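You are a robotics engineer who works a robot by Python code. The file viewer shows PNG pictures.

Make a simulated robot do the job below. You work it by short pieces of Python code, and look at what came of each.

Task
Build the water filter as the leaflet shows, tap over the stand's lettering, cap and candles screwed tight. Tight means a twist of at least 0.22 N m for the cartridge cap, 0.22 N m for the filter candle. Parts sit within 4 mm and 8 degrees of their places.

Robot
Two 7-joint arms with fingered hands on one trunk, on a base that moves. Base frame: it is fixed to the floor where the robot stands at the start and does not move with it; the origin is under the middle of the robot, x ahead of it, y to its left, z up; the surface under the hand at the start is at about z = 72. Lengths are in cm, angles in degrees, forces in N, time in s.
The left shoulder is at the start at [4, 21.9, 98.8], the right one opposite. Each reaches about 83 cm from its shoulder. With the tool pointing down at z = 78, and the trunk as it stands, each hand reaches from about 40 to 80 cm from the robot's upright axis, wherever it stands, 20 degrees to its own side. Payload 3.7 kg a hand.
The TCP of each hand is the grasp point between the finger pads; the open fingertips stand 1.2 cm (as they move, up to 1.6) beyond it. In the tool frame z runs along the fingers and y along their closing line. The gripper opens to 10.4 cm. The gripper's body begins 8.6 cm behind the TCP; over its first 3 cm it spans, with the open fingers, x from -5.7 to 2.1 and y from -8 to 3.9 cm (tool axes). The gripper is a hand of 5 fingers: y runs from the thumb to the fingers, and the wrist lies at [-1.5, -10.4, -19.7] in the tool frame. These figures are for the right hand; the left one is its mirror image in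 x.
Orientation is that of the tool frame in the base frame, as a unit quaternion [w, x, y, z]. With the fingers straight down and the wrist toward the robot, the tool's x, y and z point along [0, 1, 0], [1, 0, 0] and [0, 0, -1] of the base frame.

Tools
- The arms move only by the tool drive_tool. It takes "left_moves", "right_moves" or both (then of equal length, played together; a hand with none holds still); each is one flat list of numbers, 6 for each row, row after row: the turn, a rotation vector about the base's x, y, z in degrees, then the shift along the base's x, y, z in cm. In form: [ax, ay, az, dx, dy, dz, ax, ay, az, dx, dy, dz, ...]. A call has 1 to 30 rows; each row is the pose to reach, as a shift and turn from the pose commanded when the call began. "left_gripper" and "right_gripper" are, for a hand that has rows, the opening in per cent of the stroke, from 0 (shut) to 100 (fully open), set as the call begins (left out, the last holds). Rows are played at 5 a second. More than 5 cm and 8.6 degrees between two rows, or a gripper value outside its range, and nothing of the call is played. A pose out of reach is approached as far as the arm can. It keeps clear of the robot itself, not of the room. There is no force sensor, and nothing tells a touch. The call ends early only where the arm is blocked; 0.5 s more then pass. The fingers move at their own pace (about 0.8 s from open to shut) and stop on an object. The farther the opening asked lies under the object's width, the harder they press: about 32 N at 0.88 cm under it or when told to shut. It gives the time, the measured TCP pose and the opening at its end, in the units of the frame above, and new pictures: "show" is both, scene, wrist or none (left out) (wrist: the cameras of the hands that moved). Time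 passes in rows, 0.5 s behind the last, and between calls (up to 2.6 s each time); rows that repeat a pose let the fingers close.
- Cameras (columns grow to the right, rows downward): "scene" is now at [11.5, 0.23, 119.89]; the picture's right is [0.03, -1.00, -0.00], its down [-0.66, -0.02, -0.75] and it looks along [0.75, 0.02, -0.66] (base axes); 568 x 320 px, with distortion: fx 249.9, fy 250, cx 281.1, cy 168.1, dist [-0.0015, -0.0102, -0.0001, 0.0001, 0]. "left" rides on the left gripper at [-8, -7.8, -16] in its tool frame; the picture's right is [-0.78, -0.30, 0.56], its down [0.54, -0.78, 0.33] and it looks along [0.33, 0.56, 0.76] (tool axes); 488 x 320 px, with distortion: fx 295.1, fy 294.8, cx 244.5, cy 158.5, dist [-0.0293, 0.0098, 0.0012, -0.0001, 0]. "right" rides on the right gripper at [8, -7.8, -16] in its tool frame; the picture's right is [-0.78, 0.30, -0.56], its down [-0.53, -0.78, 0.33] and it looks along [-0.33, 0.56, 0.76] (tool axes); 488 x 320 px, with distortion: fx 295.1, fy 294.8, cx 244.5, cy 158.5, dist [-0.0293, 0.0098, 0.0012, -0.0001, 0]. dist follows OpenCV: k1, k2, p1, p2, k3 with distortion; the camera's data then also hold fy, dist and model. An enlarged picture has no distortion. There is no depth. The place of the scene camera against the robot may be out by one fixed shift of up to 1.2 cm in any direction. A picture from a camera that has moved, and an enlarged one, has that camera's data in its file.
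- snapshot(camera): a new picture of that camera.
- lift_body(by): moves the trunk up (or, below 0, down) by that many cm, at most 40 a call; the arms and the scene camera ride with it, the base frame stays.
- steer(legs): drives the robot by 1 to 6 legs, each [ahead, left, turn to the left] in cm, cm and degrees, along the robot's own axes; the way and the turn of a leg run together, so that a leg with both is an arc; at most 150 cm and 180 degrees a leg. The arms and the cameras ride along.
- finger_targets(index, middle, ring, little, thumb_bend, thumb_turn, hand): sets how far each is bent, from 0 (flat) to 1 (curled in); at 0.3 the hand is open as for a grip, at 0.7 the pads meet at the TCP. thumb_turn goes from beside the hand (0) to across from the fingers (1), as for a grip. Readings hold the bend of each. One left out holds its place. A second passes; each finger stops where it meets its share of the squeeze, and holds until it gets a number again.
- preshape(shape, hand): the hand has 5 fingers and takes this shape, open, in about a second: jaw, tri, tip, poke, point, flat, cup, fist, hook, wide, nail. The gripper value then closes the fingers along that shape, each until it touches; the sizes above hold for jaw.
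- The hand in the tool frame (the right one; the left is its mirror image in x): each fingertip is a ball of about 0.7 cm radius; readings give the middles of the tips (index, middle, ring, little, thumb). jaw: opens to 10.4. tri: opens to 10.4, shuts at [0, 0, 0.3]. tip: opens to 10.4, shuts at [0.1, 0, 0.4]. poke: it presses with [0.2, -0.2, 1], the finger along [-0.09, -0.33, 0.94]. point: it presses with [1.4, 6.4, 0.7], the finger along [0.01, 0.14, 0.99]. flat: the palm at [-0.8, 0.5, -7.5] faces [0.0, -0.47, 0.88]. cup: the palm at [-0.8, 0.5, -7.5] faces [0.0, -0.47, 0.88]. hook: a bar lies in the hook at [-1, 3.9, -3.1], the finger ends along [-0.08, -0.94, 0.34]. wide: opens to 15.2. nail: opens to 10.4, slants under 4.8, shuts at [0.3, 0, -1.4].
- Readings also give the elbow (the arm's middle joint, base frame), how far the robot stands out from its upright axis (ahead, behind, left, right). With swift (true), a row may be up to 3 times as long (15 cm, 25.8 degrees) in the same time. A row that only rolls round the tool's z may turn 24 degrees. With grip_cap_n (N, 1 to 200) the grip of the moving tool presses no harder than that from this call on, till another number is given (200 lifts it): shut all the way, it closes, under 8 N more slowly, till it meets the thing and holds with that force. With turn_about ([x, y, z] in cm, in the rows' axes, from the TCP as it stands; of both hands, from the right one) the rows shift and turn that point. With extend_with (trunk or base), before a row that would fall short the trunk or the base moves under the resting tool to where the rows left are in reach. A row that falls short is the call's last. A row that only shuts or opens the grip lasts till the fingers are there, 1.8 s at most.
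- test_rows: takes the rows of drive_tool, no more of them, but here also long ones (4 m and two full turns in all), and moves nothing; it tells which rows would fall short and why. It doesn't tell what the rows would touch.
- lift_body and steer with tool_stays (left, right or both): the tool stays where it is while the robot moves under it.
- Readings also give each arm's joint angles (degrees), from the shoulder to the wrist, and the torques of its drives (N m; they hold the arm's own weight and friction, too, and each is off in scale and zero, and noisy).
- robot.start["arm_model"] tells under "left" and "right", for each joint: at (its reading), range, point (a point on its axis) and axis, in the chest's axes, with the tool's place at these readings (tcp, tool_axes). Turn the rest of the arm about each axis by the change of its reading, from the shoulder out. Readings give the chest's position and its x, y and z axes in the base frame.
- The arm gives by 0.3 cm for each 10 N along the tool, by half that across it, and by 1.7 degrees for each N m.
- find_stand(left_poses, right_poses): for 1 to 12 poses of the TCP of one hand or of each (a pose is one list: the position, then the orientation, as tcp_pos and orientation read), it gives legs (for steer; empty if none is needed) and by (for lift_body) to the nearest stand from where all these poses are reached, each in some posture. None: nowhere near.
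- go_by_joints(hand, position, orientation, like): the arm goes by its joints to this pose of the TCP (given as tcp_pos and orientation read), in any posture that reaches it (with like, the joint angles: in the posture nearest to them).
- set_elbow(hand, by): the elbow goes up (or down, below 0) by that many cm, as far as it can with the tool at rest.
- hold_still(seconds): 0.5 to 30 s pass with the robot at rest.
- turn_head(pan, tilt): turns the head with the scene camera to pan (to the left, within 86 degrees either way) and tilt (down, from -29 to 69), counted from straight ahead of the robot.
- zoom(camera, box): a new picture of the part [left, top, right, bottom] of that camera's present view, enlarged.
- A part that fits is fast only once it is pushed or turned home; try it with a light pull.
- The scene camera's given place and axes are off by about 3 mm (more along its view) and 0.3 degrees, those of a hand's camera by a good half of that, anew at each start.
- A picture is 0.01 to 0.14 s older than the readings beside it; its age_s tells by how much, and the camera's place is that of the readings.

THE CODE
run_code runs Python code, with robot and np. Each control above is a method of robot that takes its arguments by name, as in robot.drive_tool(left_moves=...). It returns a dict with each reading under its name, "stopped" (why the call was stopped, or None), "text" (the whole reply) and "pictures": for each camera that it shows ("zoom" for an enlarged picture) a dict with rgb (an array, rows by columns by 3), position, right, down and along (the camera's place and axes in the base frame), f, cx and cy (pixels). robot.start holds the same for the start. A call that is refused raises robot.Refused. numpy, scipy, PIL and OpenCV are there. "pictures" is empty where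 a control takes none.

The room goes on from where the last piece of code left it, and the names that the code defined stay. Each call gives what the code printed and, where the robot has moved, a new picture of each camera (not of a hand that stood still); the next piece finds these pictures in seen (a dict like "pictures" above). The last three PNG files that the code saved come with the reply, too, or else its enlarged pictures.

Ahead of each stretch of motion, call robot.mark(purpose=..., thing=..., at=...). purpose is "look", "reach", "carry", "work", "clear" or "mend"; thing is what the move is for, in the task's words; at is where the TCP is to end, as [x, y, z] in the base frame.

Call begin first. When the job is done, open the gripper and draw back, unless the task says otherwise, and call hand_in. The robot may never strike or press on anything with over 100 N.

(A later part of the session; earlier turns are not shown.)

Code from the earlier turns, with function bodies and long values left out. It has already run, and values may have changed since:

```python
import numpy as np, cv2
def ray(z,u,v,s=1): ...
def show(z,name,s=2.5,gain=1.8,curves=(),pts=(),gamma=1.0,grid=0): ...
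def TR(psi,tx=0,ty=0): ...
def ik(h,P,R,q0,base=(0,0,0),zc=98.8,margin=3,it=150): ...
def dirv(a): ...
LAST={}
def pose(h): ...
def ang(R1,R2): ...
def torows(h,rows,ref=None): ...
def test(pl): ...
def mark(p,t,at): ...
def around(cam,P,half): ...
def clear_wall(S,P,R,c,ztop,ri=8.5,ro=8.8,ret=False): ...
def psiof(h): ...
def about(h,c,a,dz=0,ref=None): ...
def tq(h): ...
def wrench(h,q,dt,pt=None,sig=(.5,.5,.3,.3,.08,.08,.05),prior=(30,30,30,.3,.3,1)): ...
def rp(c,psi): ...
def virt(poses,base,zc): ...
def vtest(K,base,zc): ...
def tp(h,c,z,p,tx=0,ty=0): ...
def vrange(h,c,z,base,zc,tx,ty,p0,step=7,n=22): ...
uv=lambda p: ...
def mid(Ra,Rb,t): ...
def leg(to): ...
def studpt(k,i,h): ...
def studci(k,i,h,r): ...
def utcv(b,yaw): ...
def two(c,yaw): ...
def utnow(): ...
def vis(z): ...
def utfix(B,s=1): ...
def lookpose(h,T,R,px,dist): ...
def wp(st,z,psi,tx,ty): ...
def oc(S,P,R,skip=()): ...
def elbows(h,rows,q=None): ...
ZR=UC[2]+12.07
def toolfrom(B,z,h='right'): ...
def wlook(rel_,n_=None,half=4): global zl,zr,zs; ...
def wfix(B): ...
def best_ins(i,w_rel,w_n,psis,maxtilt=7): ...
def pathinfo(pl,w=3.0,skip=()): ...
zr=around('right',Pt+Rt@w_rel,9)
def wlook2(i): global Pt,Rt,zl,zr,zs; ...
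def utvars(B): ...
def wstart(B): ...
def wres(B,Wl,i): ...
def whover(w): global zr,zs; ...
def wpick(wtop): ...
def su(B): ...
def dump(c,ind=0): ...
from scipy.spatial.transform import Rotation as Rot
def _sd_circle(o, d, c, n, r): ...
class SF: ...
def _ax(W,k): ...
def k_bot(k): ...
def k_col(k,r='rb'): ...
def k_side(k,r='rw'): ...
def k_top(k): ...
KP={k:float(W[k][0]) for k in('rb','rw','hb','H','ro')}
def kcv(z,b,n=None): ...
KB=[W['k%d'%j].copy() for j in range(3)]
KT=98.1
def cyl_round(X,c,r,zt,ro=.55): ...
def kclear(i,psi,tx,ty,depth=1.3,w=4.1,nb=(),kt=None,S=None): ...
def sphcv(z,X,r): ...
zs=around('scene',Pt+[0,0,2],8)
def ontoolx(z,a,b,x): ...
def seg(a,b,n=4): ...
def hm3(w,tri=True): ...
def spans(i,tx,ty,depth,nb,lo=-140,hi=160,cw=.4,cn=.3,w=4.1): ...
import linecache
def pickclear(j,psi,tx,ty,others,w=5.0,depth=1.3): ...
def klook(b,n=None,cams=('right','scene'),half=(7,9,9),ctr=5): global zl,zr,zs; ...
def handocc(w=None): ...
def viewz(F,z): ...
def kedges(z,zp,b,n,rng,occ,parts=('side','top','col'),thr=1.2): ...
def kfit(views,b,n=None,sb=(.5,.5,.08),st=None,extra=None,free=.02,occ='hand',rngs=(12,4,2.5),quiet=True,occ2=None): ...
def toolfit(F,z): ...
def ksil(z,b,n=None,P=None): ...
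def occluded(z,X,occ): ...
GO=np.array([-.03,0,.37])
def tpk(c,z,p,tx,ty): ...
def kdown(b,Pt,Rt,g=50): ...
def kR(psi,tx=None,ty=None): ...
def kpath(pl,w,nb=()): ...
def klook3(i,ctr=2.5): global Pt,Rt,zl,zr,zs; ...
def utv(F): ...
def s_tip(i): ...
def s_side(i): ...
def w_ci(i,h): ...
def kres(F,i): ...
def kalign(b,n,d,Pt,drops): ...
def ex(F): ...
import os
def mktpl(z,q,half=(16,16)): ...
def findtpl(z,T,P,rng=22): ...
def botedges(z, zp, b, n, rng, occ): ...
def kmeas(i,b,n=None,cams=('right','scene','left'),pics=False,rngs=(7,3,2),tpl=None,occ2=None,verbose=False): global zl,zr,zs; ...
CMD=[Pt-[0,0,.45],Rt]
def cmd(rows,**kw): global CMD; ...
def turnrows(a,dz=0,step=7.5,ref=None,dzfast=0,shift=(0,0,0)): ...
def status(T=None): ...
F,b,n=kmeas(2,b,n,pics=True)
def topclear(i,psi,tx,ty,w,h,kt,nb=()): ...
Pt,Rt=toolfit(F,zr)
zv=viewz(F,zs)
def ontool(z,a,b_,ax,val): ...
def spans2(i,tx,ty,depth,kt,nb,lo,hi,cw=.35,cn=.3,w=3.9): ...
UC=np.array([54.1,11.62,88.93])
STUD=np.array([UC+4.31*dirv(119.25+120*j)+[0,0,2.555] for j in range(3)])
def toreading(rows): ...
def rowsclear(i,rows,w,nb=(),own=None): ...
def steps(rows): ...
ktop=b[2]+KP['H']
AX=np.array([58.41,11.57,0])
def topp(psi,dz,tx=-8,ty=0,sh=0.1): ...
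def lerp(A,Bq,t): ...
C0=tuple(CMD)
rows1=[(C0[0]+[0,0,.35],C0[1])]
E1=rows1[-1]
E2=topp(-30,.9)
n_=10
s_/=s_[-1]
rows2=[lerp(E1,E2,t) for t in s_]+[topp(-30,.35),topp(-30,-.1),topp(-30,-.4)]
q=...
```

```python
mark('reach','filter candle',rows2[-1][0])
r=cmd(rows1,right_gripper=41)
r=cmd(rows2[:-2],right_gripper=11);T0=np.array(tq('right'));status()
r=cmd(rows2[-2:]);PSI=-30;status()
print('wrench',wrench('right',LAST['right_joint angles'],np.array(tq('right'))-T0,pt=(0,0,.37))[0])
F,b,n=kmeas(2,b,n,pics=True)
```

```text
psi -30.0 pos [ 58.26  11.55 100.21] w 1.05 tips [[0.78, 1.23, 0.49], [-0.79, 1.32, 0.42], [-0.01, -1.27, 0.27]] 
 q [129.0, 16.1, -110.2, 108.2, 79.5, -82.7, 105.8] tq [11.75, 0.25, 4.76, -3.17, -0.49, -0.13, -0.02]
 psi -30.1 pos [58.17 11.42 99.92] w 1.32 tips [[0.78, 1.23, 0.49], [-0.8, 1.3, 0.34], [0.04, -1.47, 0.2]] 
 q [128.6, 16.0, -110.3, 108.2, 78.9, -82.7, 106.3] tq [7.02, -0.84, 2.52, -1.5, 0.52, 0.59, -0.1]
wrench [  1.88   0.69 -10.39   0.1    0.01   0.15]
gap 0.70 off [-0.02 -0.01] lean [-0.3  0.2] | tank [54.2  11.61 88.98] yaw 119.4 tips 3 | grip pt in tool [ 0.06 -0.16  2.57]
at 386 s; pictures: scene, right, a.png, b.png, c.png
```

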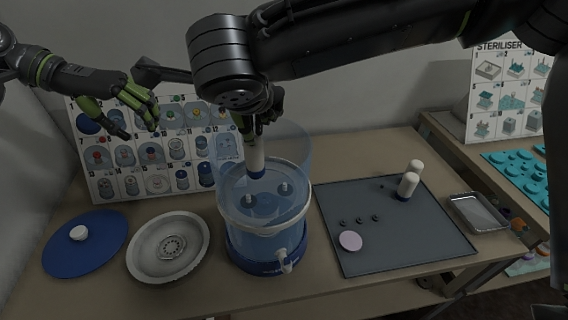

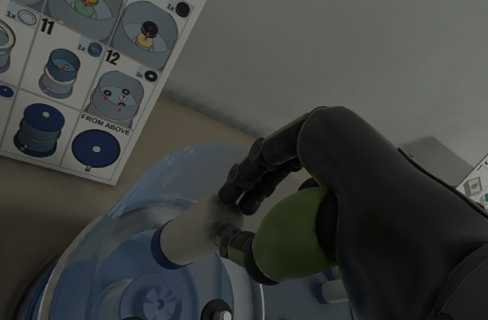

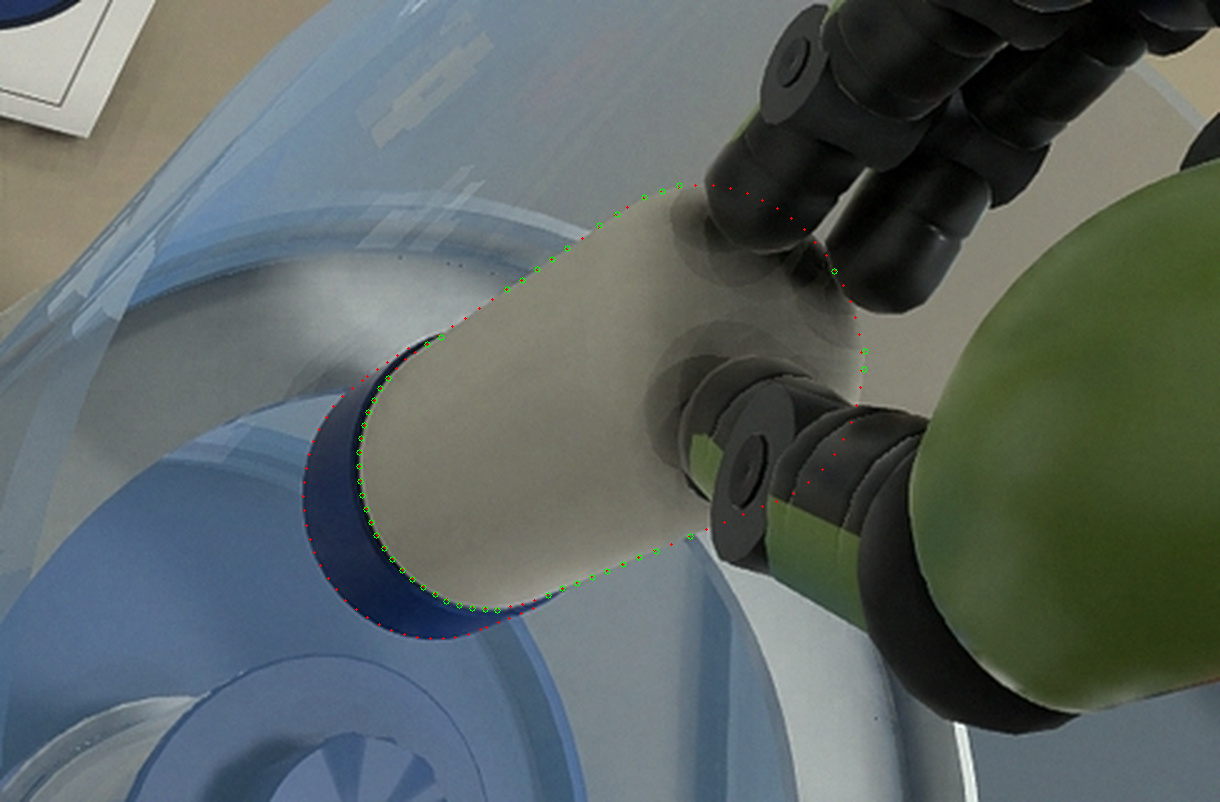

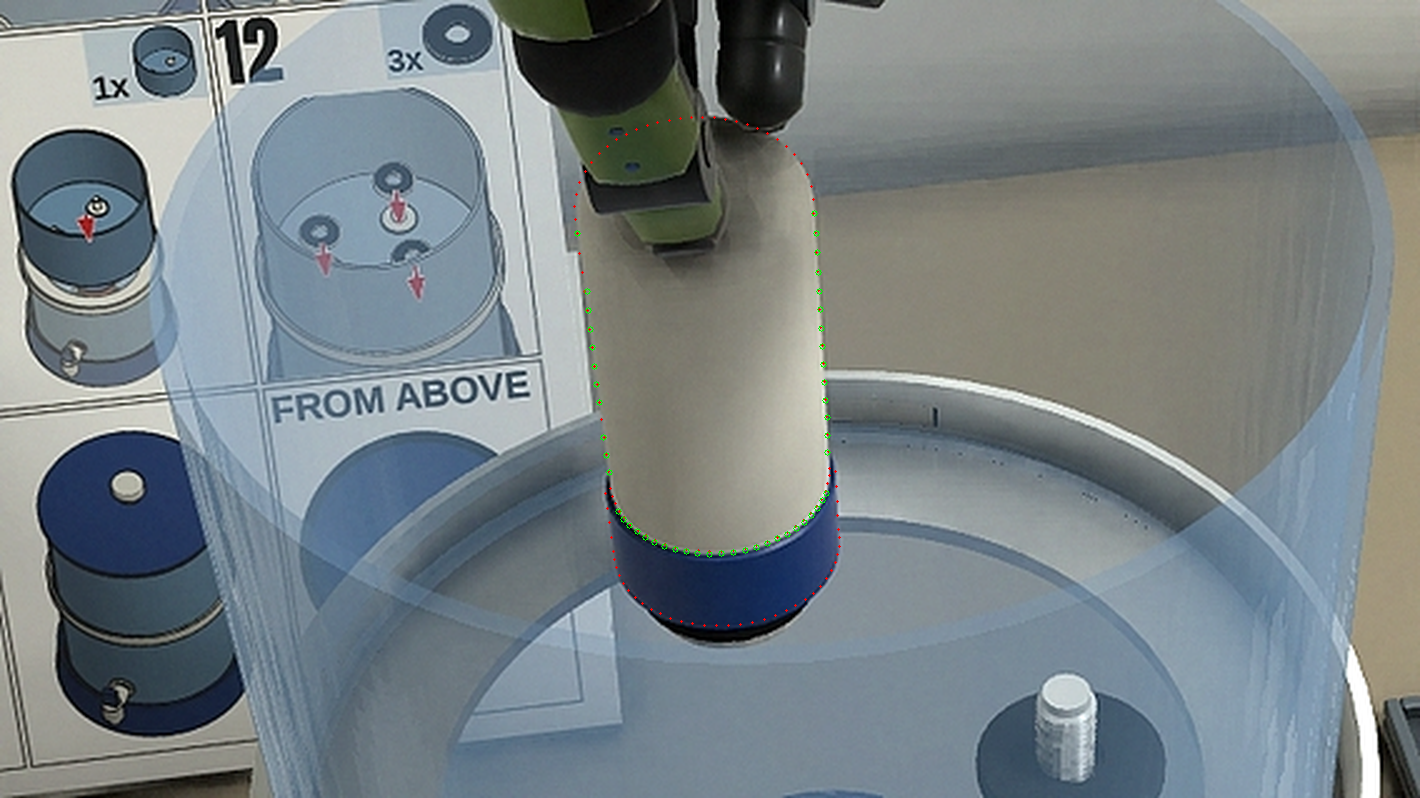

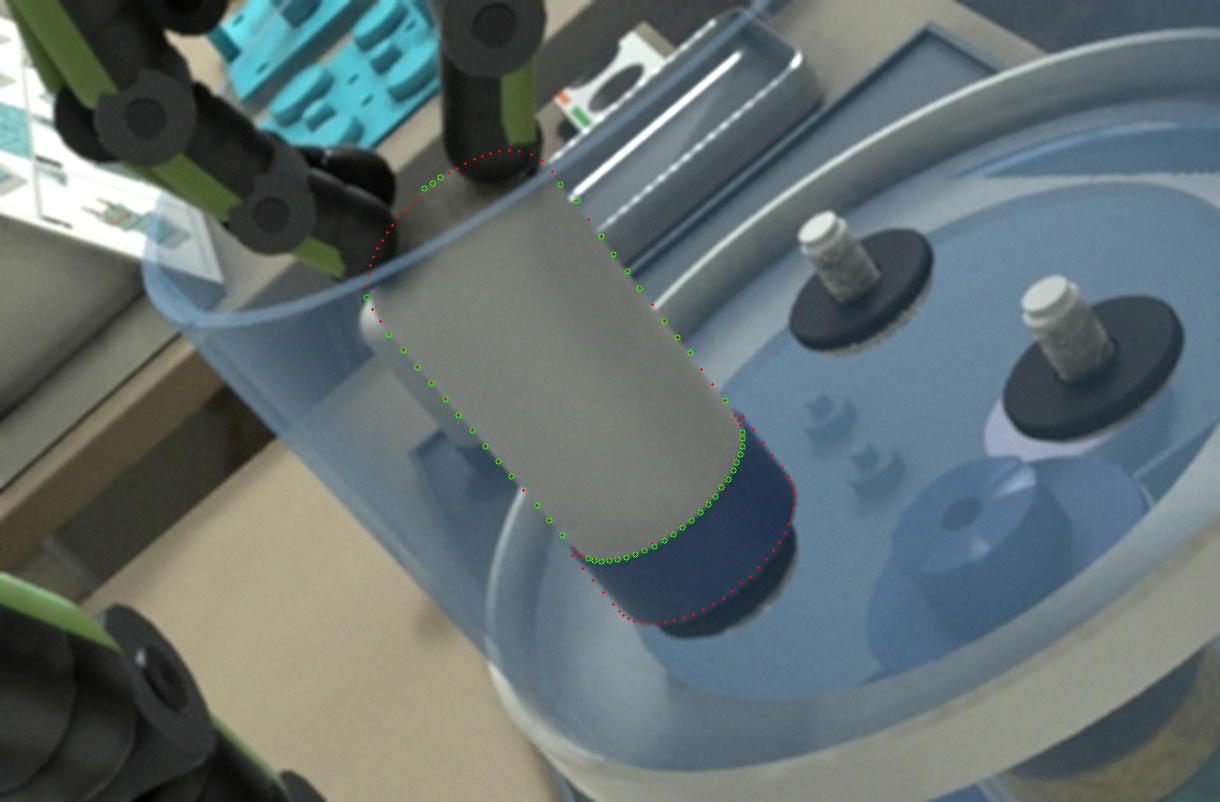

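```python
rows=turnrows(-84,-.04,step=8,dzfast=.08)
t=test({'right':toreading(rows)});print(t[:100]);assert t.startswith('every')
mark('work','filter candle',rows[-1][0])
r=cmd(rows);PSI-=84;status()
F,b,n=kmeas(2,b,n,pics=True)
```

```text
every row is in reach
right fingertips at the last pose, as now bent (base frame): [[58.7, 10.0, 99.
 psi -114.0 pos [58.52 11.56 99.89] w 0.96 tips [[0.78, 1.23, 0.49], [-0.81, 1.32, 0.33], [-0.16, -1.35, 0.26]] 
 q [125.3, -16.3, -132.9, 54.1, 126.2, -115.7, 145.9] tq [8.69, 3.61, 0.32, -1.58, 0.1, 0.55, 0.03]
gap 0.63 off [-0.02 -0.04] lean [0.2 0.2] | tank [54.14 11.61 88.97] yaw 119.4 tips 3 | grip pt in tool [ 0.05 -0.22  2.58]
at 389 s; pictures: scene, right, a.png, b.png, c.png
```

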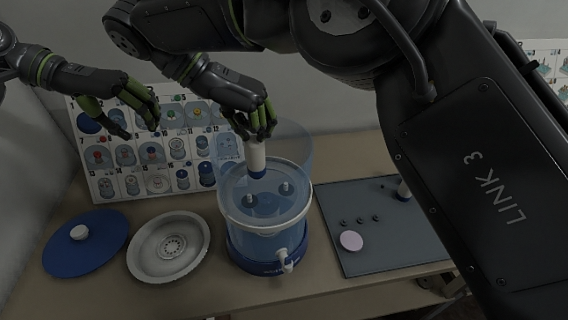

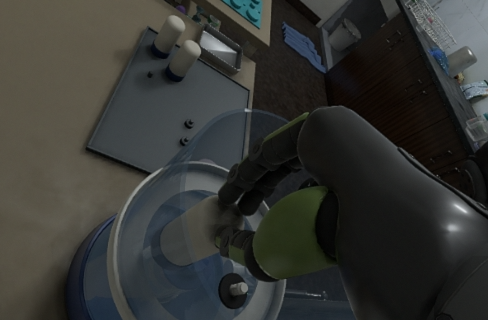

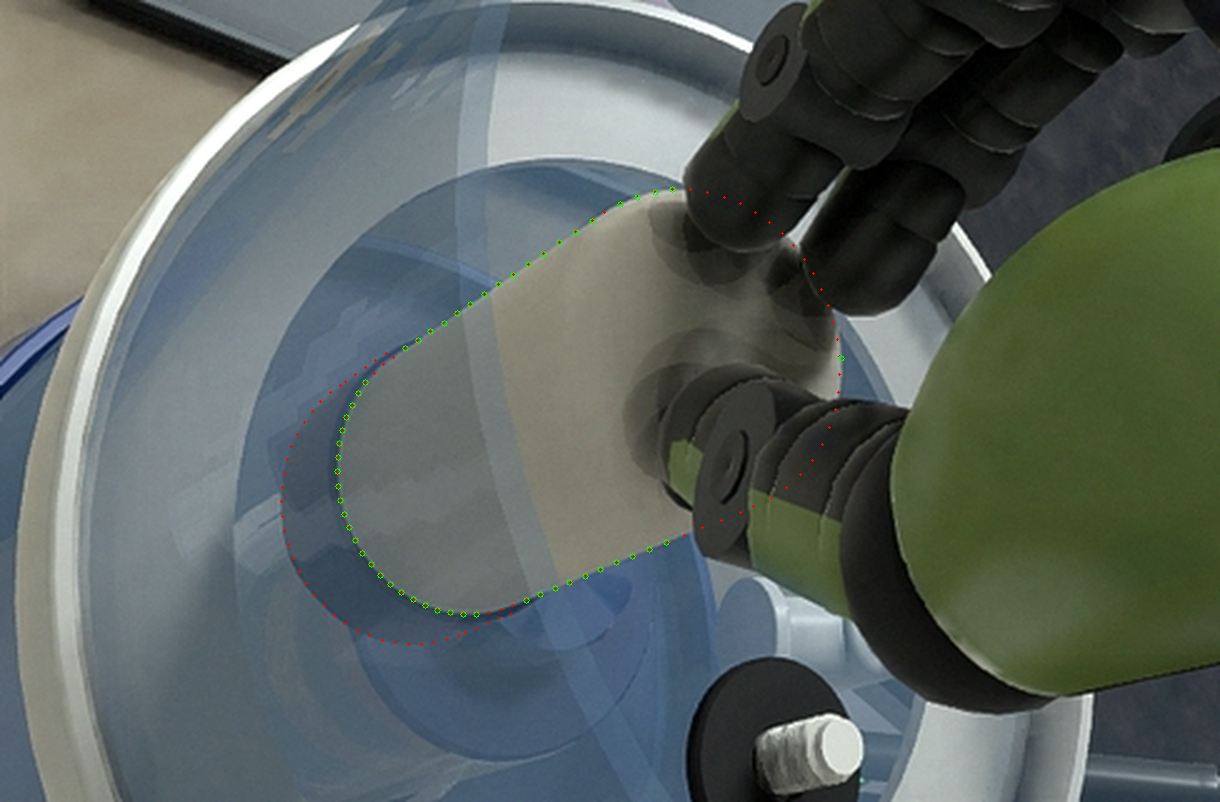

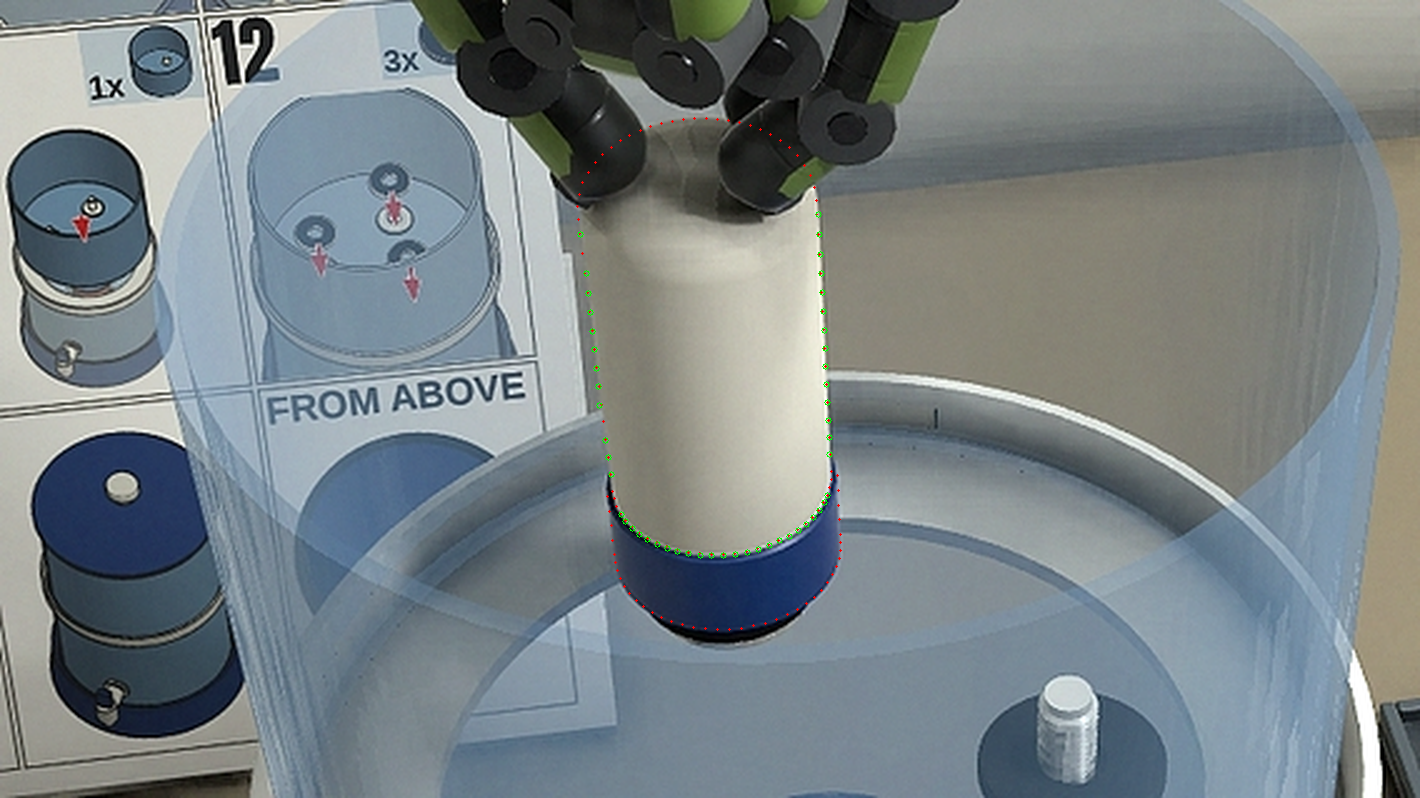

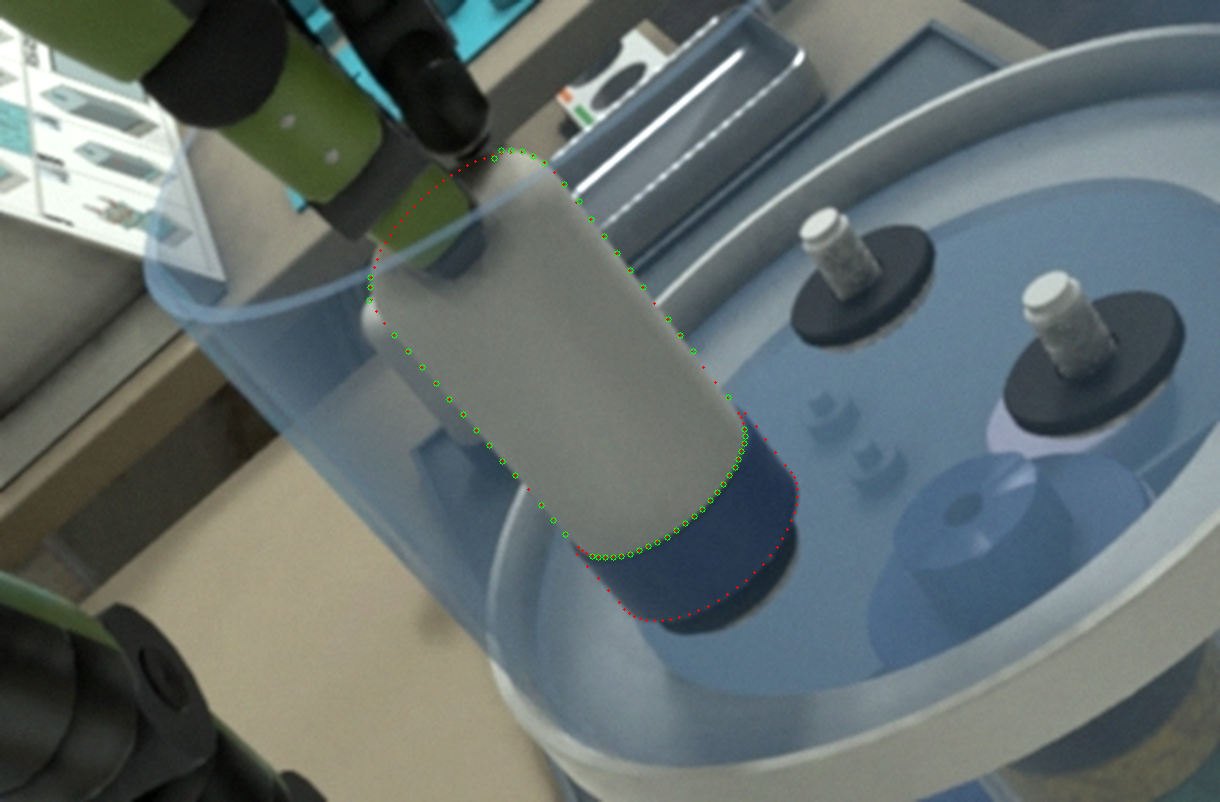

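```python
for k in list(linecache.cache):
    if k.startswith('code'):
        L=linecache.cache[k][2]
        for j,l in enumerate(L):
            if l.startswith('def vtest('):
                e=j+1
                while e<len(L) and L[e].startswith(' '): e+=1
                last=''.join(L[j:e])
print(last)
bs=LAST['robot x, y, heading'];z0=LAST['chest position'][2]
def ikscan(c,z,ps,tx,ty,dz,q0=None):
    q=np.array(LAST['right_joint angles']) if q0 is None else q0;out=[]
    for p in ps:
        P_,R_=tpk(c,z,p,tx,ty);q,e=ik('right',P_,R_,q,bs,z0+dz)
        out.append((p,e,q.copy()))
    return out
for dz in(0,8,12,16):
    o=ikscan(STUD[2],99.3,range(-130,180,10),-8,0,dz);print(dz,'C',[p for p,e,q in o if e<.05][0],[p for p,e,q in o if e<.05][-1],[np.round(q).astype(int).tolist() for p,e,q in o if p in(-110,20,140)])
    for j in(1,2): 
        o=ikscan(KB[j],79.6,[-60,-30,0,30,60,90],0,16,dz,np.array([100.3,72.2,-119.7,102.0,47.8,-42.4,90.3]));print('   k',j,[(p,round(e,1),int(q[3])) for p,e,q in o])
```

```text
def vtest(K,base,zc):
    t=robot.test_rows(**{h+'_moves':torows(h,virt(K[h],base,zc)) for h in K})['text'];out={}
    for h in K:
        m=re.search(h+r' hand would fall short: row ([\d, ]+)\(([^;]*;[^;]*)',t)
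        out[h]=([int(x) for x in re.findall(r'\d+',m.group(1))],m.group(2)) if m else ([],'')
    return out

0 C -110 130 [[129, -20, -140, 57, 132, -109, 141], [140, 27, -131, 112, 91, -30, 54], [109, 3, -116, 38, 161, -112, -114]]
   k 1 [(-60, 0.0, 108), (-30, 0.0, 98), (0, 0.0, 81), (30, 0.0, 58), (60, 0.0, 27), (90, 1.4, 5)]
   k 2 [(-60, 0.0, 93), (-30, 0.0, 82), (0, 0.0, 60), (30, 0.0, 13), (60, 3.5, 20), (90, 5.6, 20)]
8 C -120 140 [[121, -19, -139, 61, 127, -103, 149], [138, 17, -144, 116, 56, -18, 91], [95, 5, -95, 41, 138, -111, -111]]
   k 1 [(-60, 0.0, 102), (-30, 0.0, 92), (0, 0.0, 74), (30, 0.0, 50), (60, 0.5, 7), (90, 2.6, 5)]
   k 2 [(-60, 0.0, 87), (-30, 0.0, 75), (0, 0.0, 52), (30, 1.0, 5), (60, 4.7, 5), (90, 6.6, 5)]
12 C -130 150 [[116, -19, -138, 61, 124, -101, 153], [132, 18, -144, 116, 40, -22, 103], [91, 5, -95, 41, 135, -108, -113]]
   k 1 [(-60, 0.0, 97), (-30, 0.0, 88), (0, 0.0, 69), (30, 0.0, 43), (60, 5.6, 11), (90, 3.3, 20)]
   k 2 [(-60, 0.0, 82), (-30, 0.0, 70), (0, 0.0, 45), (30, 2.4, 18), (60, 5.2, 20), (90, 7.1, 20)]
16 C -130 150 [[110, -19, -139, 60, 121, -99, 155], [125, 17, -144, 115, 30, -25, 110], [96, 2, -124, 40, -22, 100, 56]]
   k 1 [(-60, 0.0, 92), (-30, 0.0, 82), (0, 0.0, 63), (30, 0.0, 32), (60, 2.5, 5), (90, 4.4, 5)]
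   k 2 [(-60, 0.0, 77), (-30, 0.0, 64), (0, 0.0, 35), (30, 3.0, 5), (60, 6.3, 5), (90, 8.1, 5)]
at 389 s; pictures: none, as the robot has not moved
```

```python
Pt,Rt=toolfit(F,zr);z2=around('scene',Pt+[0,0,1.5],8)
e=F.W['e%d'%F.Z.index(('scene',tuple(np.round(zs['position'],3))))];zv=viewz(F,z2)
S=hm3(1.05);X=Pt+S[:,:3]@Rt.T
show(zv,'a.png',curves=sphcv(zv,X[[3,7,11]],S[[3,7,11],3])+sphcv(zv,X[[15,19,23]],S[[15,19,23],3])+sphcv(zv,X[[31,35,39]],S[[31,35,39],3]),gain=2.6)
print(np.round(S[[3,7,11,15,19,23,31,35,39]],2))
rows=[about('right',AX,a,.9,tuple(CMD)) for a in np.arange(8,200,8)]
print(test({'right':toreading(rows)})[:400],PSI)
```

```text
[[ 0.8   3.64 -3.5   0.85]
 [ 0.7   2.3  -1.    0.8 ]
 [ 0.62  1.26  0.4   0.75]
 [-1.15  4.64 -3.1   0.85]
 [-1.12  2.7  -0.7   0.8 ]
 [-1.12  1.26  0.4   0.75]
 [ 0.   -3.44 -5.1   1.2 ]
 [ 0.   -2.36 -1.8   0.95]
 [ 0.   -1.36  0.35  0.85]]
right hand would fall short: row 23, 24 (row 23: the arm would meet the robot's body; short by 0.0 cm and 171.0 degrees; another posture of the arm reaches the last pose; with extend_with the robot looks for a place from which the rows are in reach)
right fingertips at the last pose, as now bent (base frame): [[57.8, 12.6, 99.9], [59.4, 12.4, 99.9], [60.5, 9.3, 105.5], [61.5, 8.9, 106.2], [58.2, 9 -114
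at 389 s; pictures: scene, a.png
```

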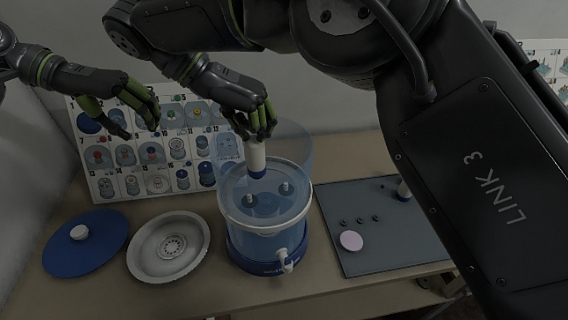

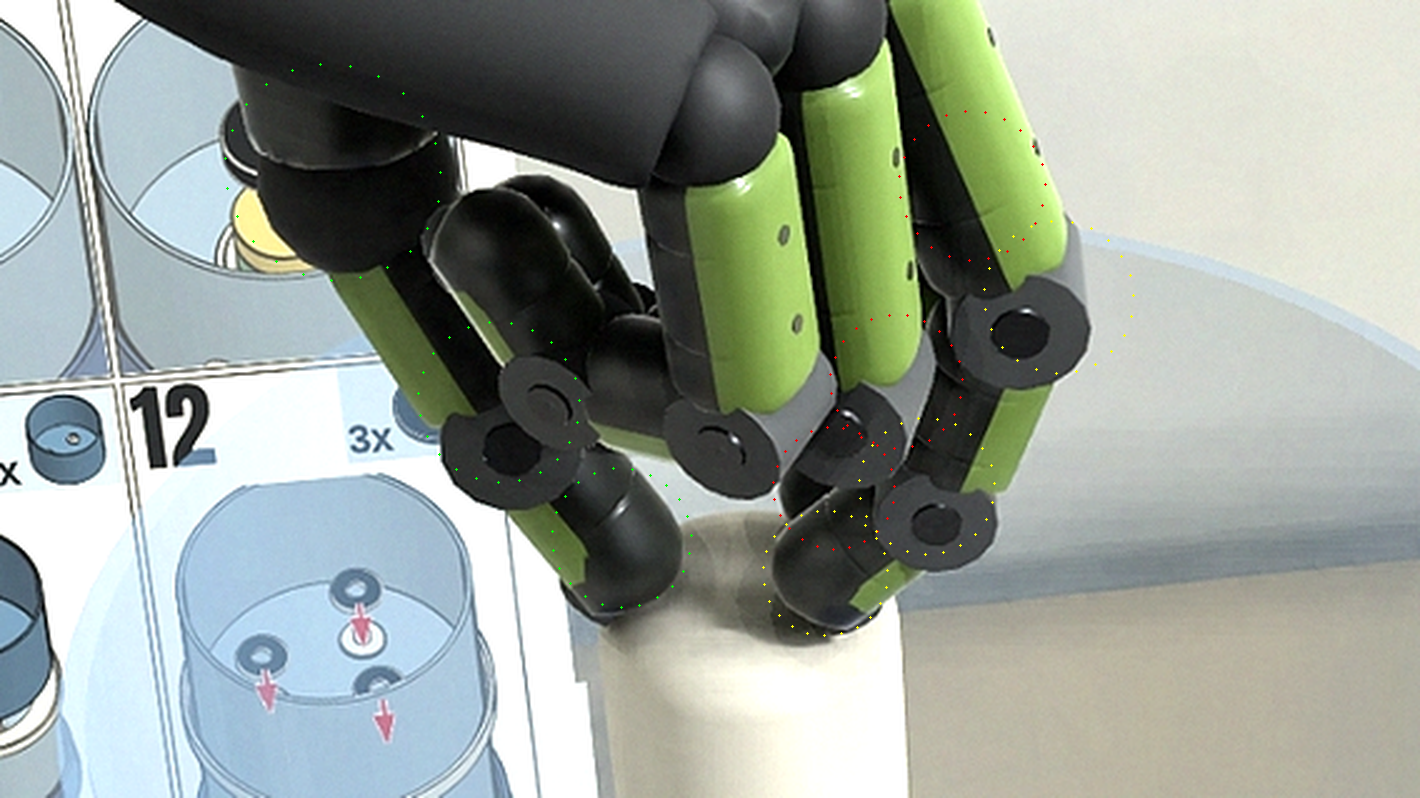

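```python
def gapof(F): return float(F.W['k'][2]-F.W['ut'][2]-.85)
def topcycle(i,psi0,psi1,zp,tx=-8,sh=.1,pitch=.22,step=8.3,nb=(),dry=False,lift=.95):
    global PSI
    def TP(p,z): R=TR(p,tx,0);return np.array([AX[0],AX[1],z])-R@(GO+[0,sh,0])-[0,0,(R@(GO+[0,sh,0]))[2]*-1],R
    def ease(a,st):
        n=int(np.ceil((abs(a)-2.2*st)/st))+4;w=np.ones(n);w[0]=w[-1]=.35;w[1]=w[-2]=.75;return np.cumsum(w)/w.sum()
    z0=CMD[0][2];s=ease(psi0-PSI,step);n=len(s)
    back=[TP(PSI,z0+.55)]+[TP(PSI+(psi0-PSI)*t,(z0+lift)+(zp-z0)*t-.35*np.clip((j-(n-3))/2,0,1)) for j,t in enumerate(s)]
    s=ease(psi0-psi1,step);fw=[TP(psi0,zp+.25)]+[TP(psi0+(psi1-psi0)*t,zp-pitch*(psi0-psi1)/360*t+(.08 if j==0 else 0)) for j,t in enumerate(s)]
    if dry:
        print(len(back),len(fw),steps(back+fw),rowsclear(i,fw,1.05,nb),test({'right':toreading(back)})[:60]);return back,fw
    mark('reach','filter candle',back[-1][0]);r=cmd(back);assert not r['stopped'] and 'short' not in r['text'];PSI=psi0
    print(' back: psi %.1f'%psiof('right'),pose('right')[0],'cmd',CMD[0],'q',LAST['right_joint angles'])
    mark('work','filter candle',fw[-1][0]);r=cmd(fw);assert not r['stopped'] and 'short' not in r['text'];PSI=psi1;status()
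print(CMD[0])
back,fw=topcycle(2,55,-110,99.55,dry=True);print(back[0][0],back[-1][0],fw[-1][0])
assert steps(back+fw)[1]<8.6 and np.linalg.norm(back[0][0][:2]-CMD[0][:2])<.1
topcycle(2,55,-110,99.55)
F,b,n=kmeas(2,b,n,pics=True);os.remove('a.png')
```

```text
[58.5  11.7  99.55]
24 23 (np.float64(0.5), np.float64(8.2)) [0.8, 0.6, 0.5, 0.4, 0.4, 0.3, 0.4, 0.4, 0.5, 0.6, 0.7, 0.9, 1.1, 1.2, 1.3, 1.5, 1.6, 1.8, 2.0, 2.1, 1.8, 1.6, 1.5] every row is in reach
right fingertips at the last pose, as 
[ 58.5  11.7 100.1] [ 58.3   11.46 100.15] [58.49 11.7  99.45]
 back: psi 55.2 [58.33 11.29 99.99] cmd [ 58.3   11.46 100.15] q [109.0, 39.8, -94.0, 99.2, 113.9, -51.3, -12.2]
 psi -109.7 pos [58.53 11.49 99.81] w 1.04 tips [[0.78, 1.23, 0.49], [-0.85, 1.21, 0.48], [-0.06, -1.53, 0.37]] 
 q [124.6, -13.8, -127.8, 57.6, 120.3, -115.5, 145.7] tq [8.99, 2.07, 1.67, -1.67, 0.76, 0.36, -0.16]
gap 0.56 off [-0.01 -0.04] lean [0.1 0.2] | tank [54.13 11.54 88.98] yaw 119.0 tips 3 | grip pt in tool [-0.07 -0.2   2.58]
at 400 s; pictures: scene, right, b.png, c.png
```

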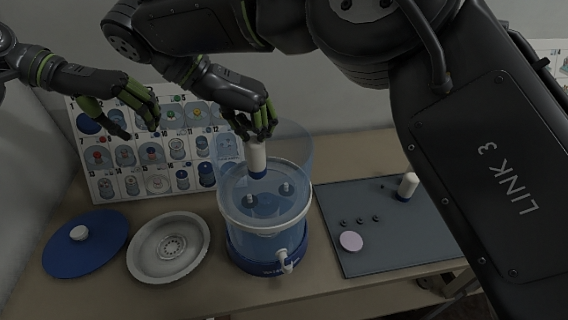

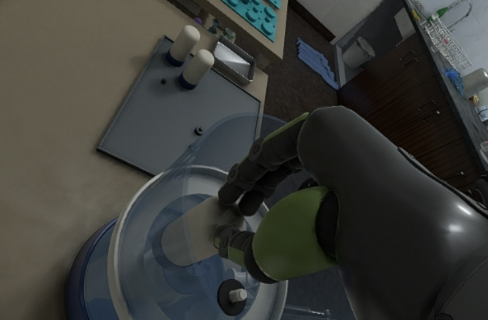

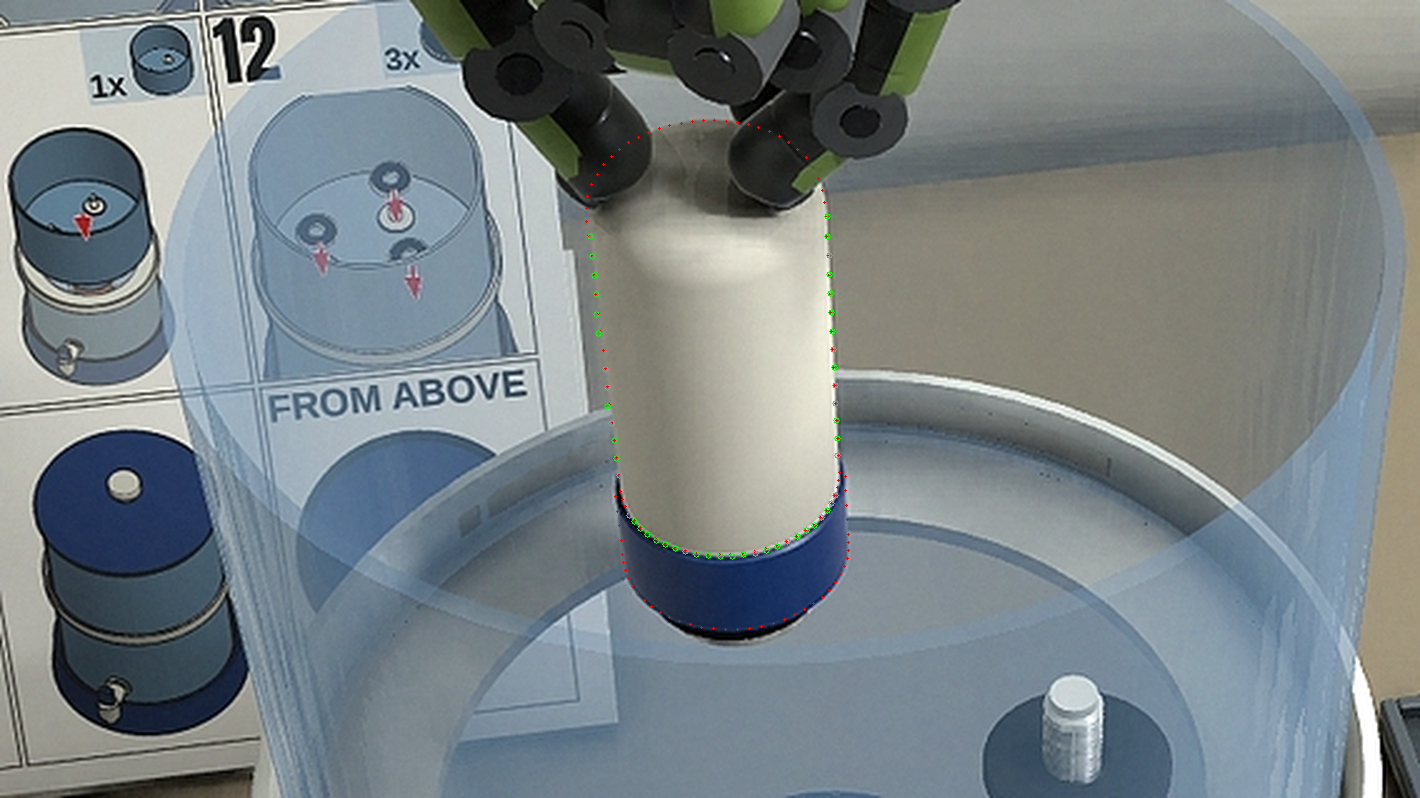

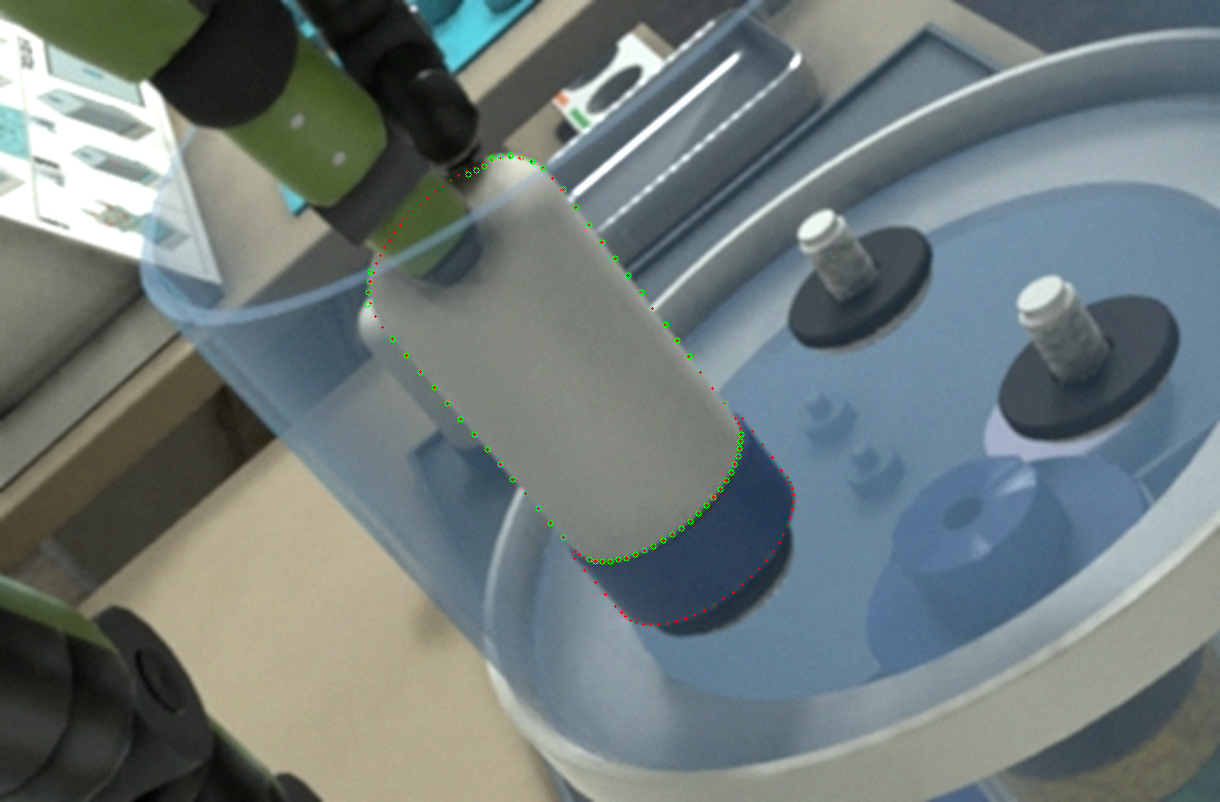

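```python
AX=np.array([58.42,11.54,0]);GAPS=[.73,.68,.63,gapof(F)]
def autotop(i,nmax,psi0,psi1,stop=.1,**k):
    global F,b,n
    for _ in range(nmax):
        topcycle(i,psi0,psi1,ZP0+GAPS[-1],**k)
        F,b,n=kmeas(i,b,n);GAPS.append(gapof(F))
        if GAPS[-2]-GAPS[-1]<.035 or GAPS[-1]<stop or abs(F.W['utyaw'][0]-119.3)>2: break
    print(np.round(GAPS,2))
ZP0=99.55-.63
autotop(2,2,55,-110,pitch=.18,lift=1.0)
```

```text
back: psi 55.2 [ 58.38  11.13 100.01] cmd [ 58.31  11.43 100.13] q [108.6, 39.7, -93.5, 99.1, 113.3, -51.6, -11.7]
 psi -110.2 pos [58.62 11.47 99.79] w 1.23 tips [[0.78, 1.23, 0.49], [-0.93, 1.11, 0.36], [0.08, -1.41, 0.28]] 
 q [124.3, -13.9, -127.5, 57.4, 120.1, -115.8, 146.2] tq [7.65, 1.06, 2.53, -1.31, 1.31, 1.01, -0.22]
gap 0.49 off [-0.   -0.06] lean [0.1 0.3] | tank [54.16 11.53 88.97] yaw 119.1 tips 3 | grip pt in tool [-0.06 -0.23  2.57]
 back: psi 55.2 [58.24 11.18 99.97] cmd [ 58.31  11.43 100.06] q [108.1, 39.7, -93.0, 99.1, 113.0, -51.9, -11.7]
 psi -109.8 pos [58.75 11.42 99.75] w 1.11 tips [[0.78, 1.23, 0.49], [-0.89, 1.25, 0.35], [-0.02, -1.45, 0.34]] 
 q [124.1, -13.8, -127.3, 57.6, 119.7, -115.9, 145.9] tq [7.02, 1.16, 2.32, -0.33, 1.95, 0.46, -0.34]
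gap 0.43 off [ 0.01 -0.05] lean [-0.1  0.1] | tank [54.13 11.54 88.97] yaw 119.0 tips 3 | grip pt in tool [-0.12 -0.17  2.57]
[0.73 0.68 0.63 0.56 0.49 0.43]
at 420 s; pictures: scene, 1205_zoom.png, 1207_zoom.png, 1209_zoom.png
```

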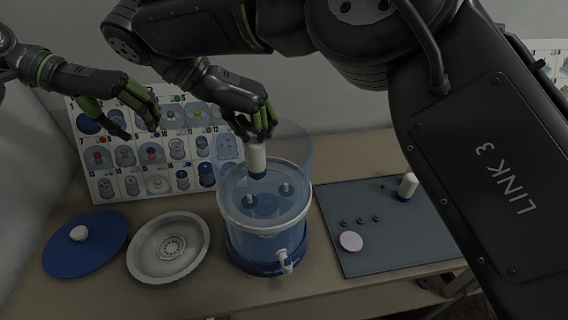

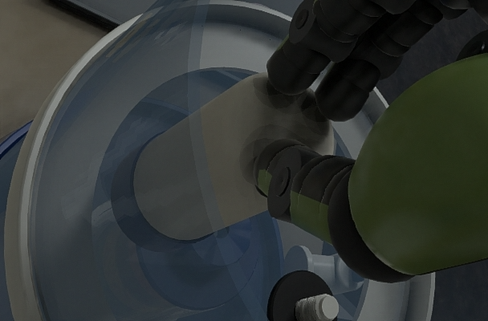

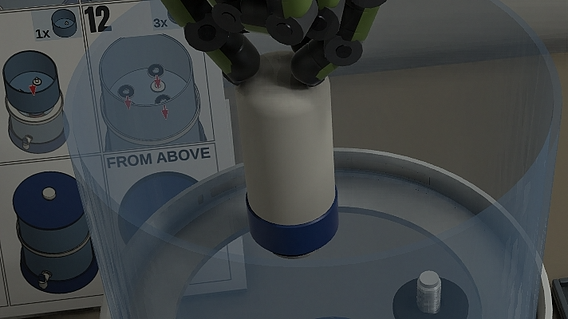

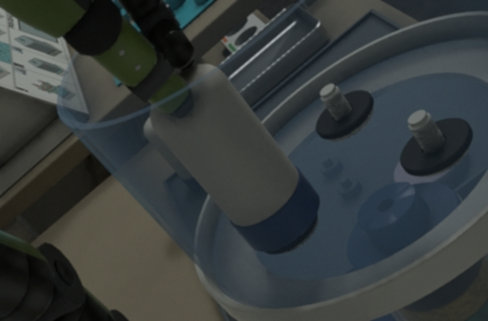

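```python
q=LAST['right_joint angles']
for T in([7.65,1.06,2.53,-1.31,1.31,1.01,-.22],tq('right')):
    w,sd=wrench('right',q,np.array(T)-[8.99,2.07,1.67,-1.67,.76,.36,-.16],pt=(0,0,1.1));print(np.round(w,2),np.round(sd,2))
print([robot.snapshot(camera='scene').get('right_joint torques') for _ in range(2)])
Pt,Rt=toolfit(F,zr);print(Pt,CMD[0],np.degrees(Rot.from_matrix(pose('right')[1]@CMD[1].T).as_rotvec()))
S=hm3(1.1);print('wall',clear_wall(S,Pt,Rt,UC,ZR))
z2=around('scene',Pt+[0,6,10],22);show(z2,'a.png',gain=2.2);z3=around('left',Pt+[0,3,4],16);show(z3,'b.png',gain=2.2)
```

```text
[ 0.49  2.66 -2.64  0.01 -0.   -0.02] [1.3  0.94 0.78 0.18 0.24 0.16]
[-3.47  1.76 -4.06  0.13 -0.04 -0.05] [1.3  0.94 0.78 0.18 0.24 0.16]
[None, None]
[58.62 11.58 99.76] [58.5  11.67 99.33] [-0.2   0.38  0.11]
wall 1.5148478930022584
at 420 s; pictures: a.png, b.png
```

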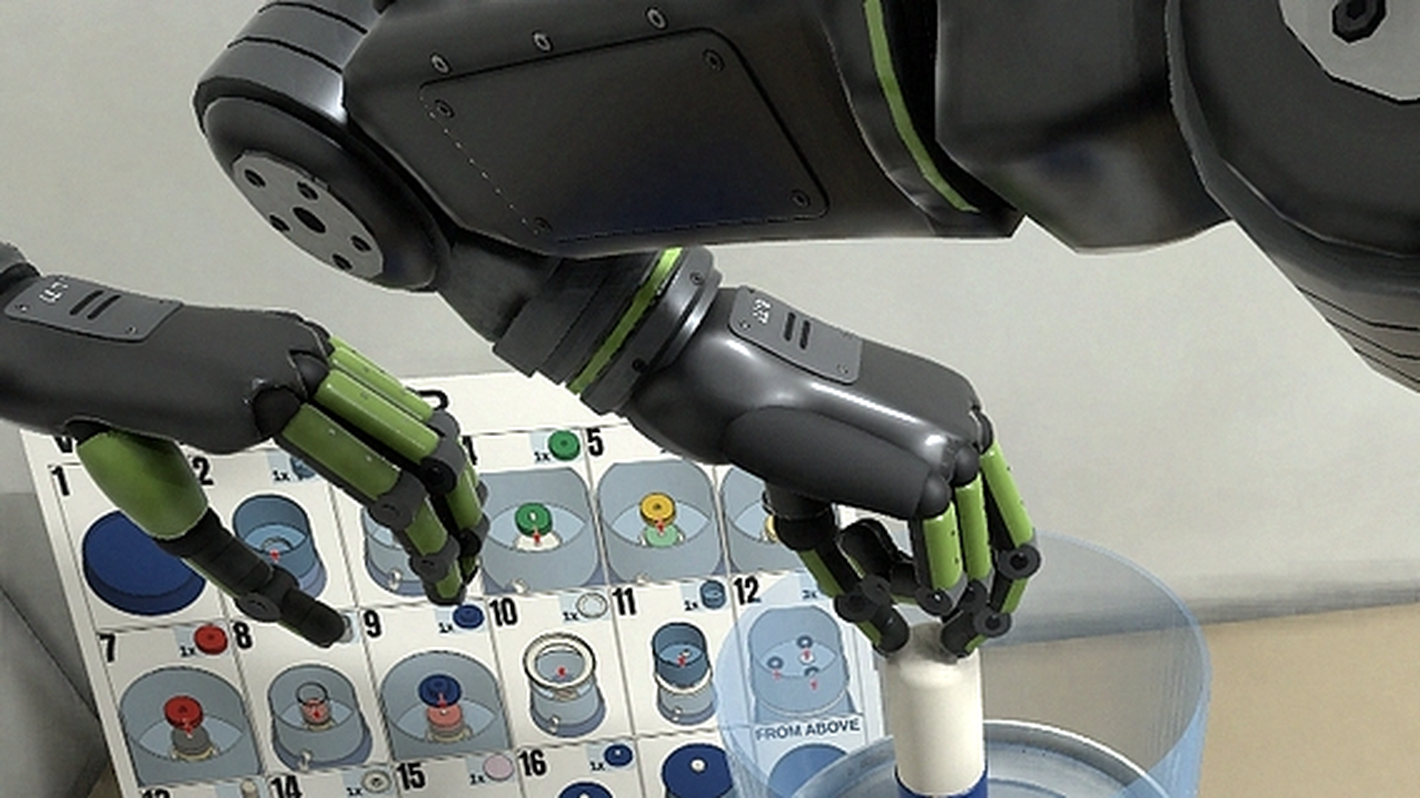

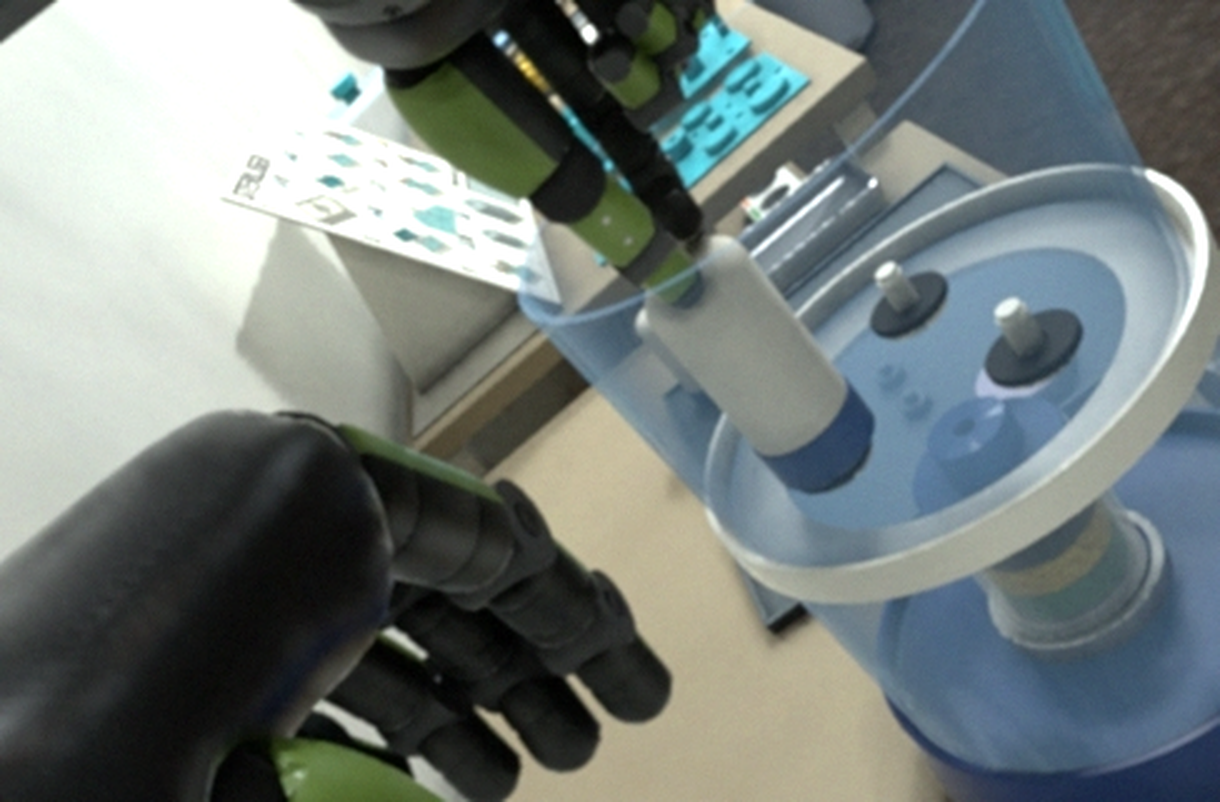

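```python
ZP0+=.1
back,fw=topcycle(2,55,-106,ZP0+GAPS[-1],pitch=.15,lift=1.0,dry=True)
for lim in(80,100,120):
    rows=back[::2]+[about('right',AX,a,0,back[-1]) for a in np.arange(5,lim-54,5)]
    print(lim,len(rows),test({'right':toreading(rows)})[:230])
for p in(90,120):
    P_,R_=about('right',AX,p-55,0,back[-1]);print(robot.test_rows(right_moves=torows('right',toreading([about('right',AX,-100,0,back[-1]),back[-1],(P_,R_)])))['text'][:200])
```

```text
23 23 (np.float64(0.5), np.float64(8.2)) [0.7, 0.6, 0.5, 0.4, 0.3, 0.3, 0.3, 0.3, 0.4, 0.5, 0.6, 0.8, 1.0, 1.2, 1.2, 1.4, 1.5, 1.7, 1.9, 2.1, 1.9, 1.7, 1.6] every row is in reach
right fingertips at the last pose, as 
80 17 right hand would fall short: row 16, 17 (row 16: the arm would meet the robot's body; short by 0.0 cm and 166.0 degrees; another posture of the arm reaches the last pose; with extend_with the robot looks for a place from which the
100 21 right hand would fall short: row 16, 17, 18, 19, 20, 21 (row 16: the arm would meet the robot's body; short by 0.0 cm and 166.0 degrees; another posture of the arm reaches the last pose; with extend_with the robot looks for a plac
120 25 right hand would fall short: row 16, 17, 18, 19, 20, 21, 22, 23, 24, 25 (row 16: the arm would meet the robot's body; short by 0.0 cm and 166.0 degrees; another posture of the arm reaches the last pose; with extend_with the robot 
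right hand would fall short: row 3 (row 3: the arm would meet the robot's body; short by 0.0 cm and 151.0 degrees; another posture of the arm reaches the last pose; with extend_with the robot looks fo
right hand would fall short: row 3 (row 3: the arm would meet the robot's body; short by 0.1 cm and 122.0 degrees; another posture of the arm reaches the last pose; with extend_with the robot looks fo
at 420 s; pictures: scene
```

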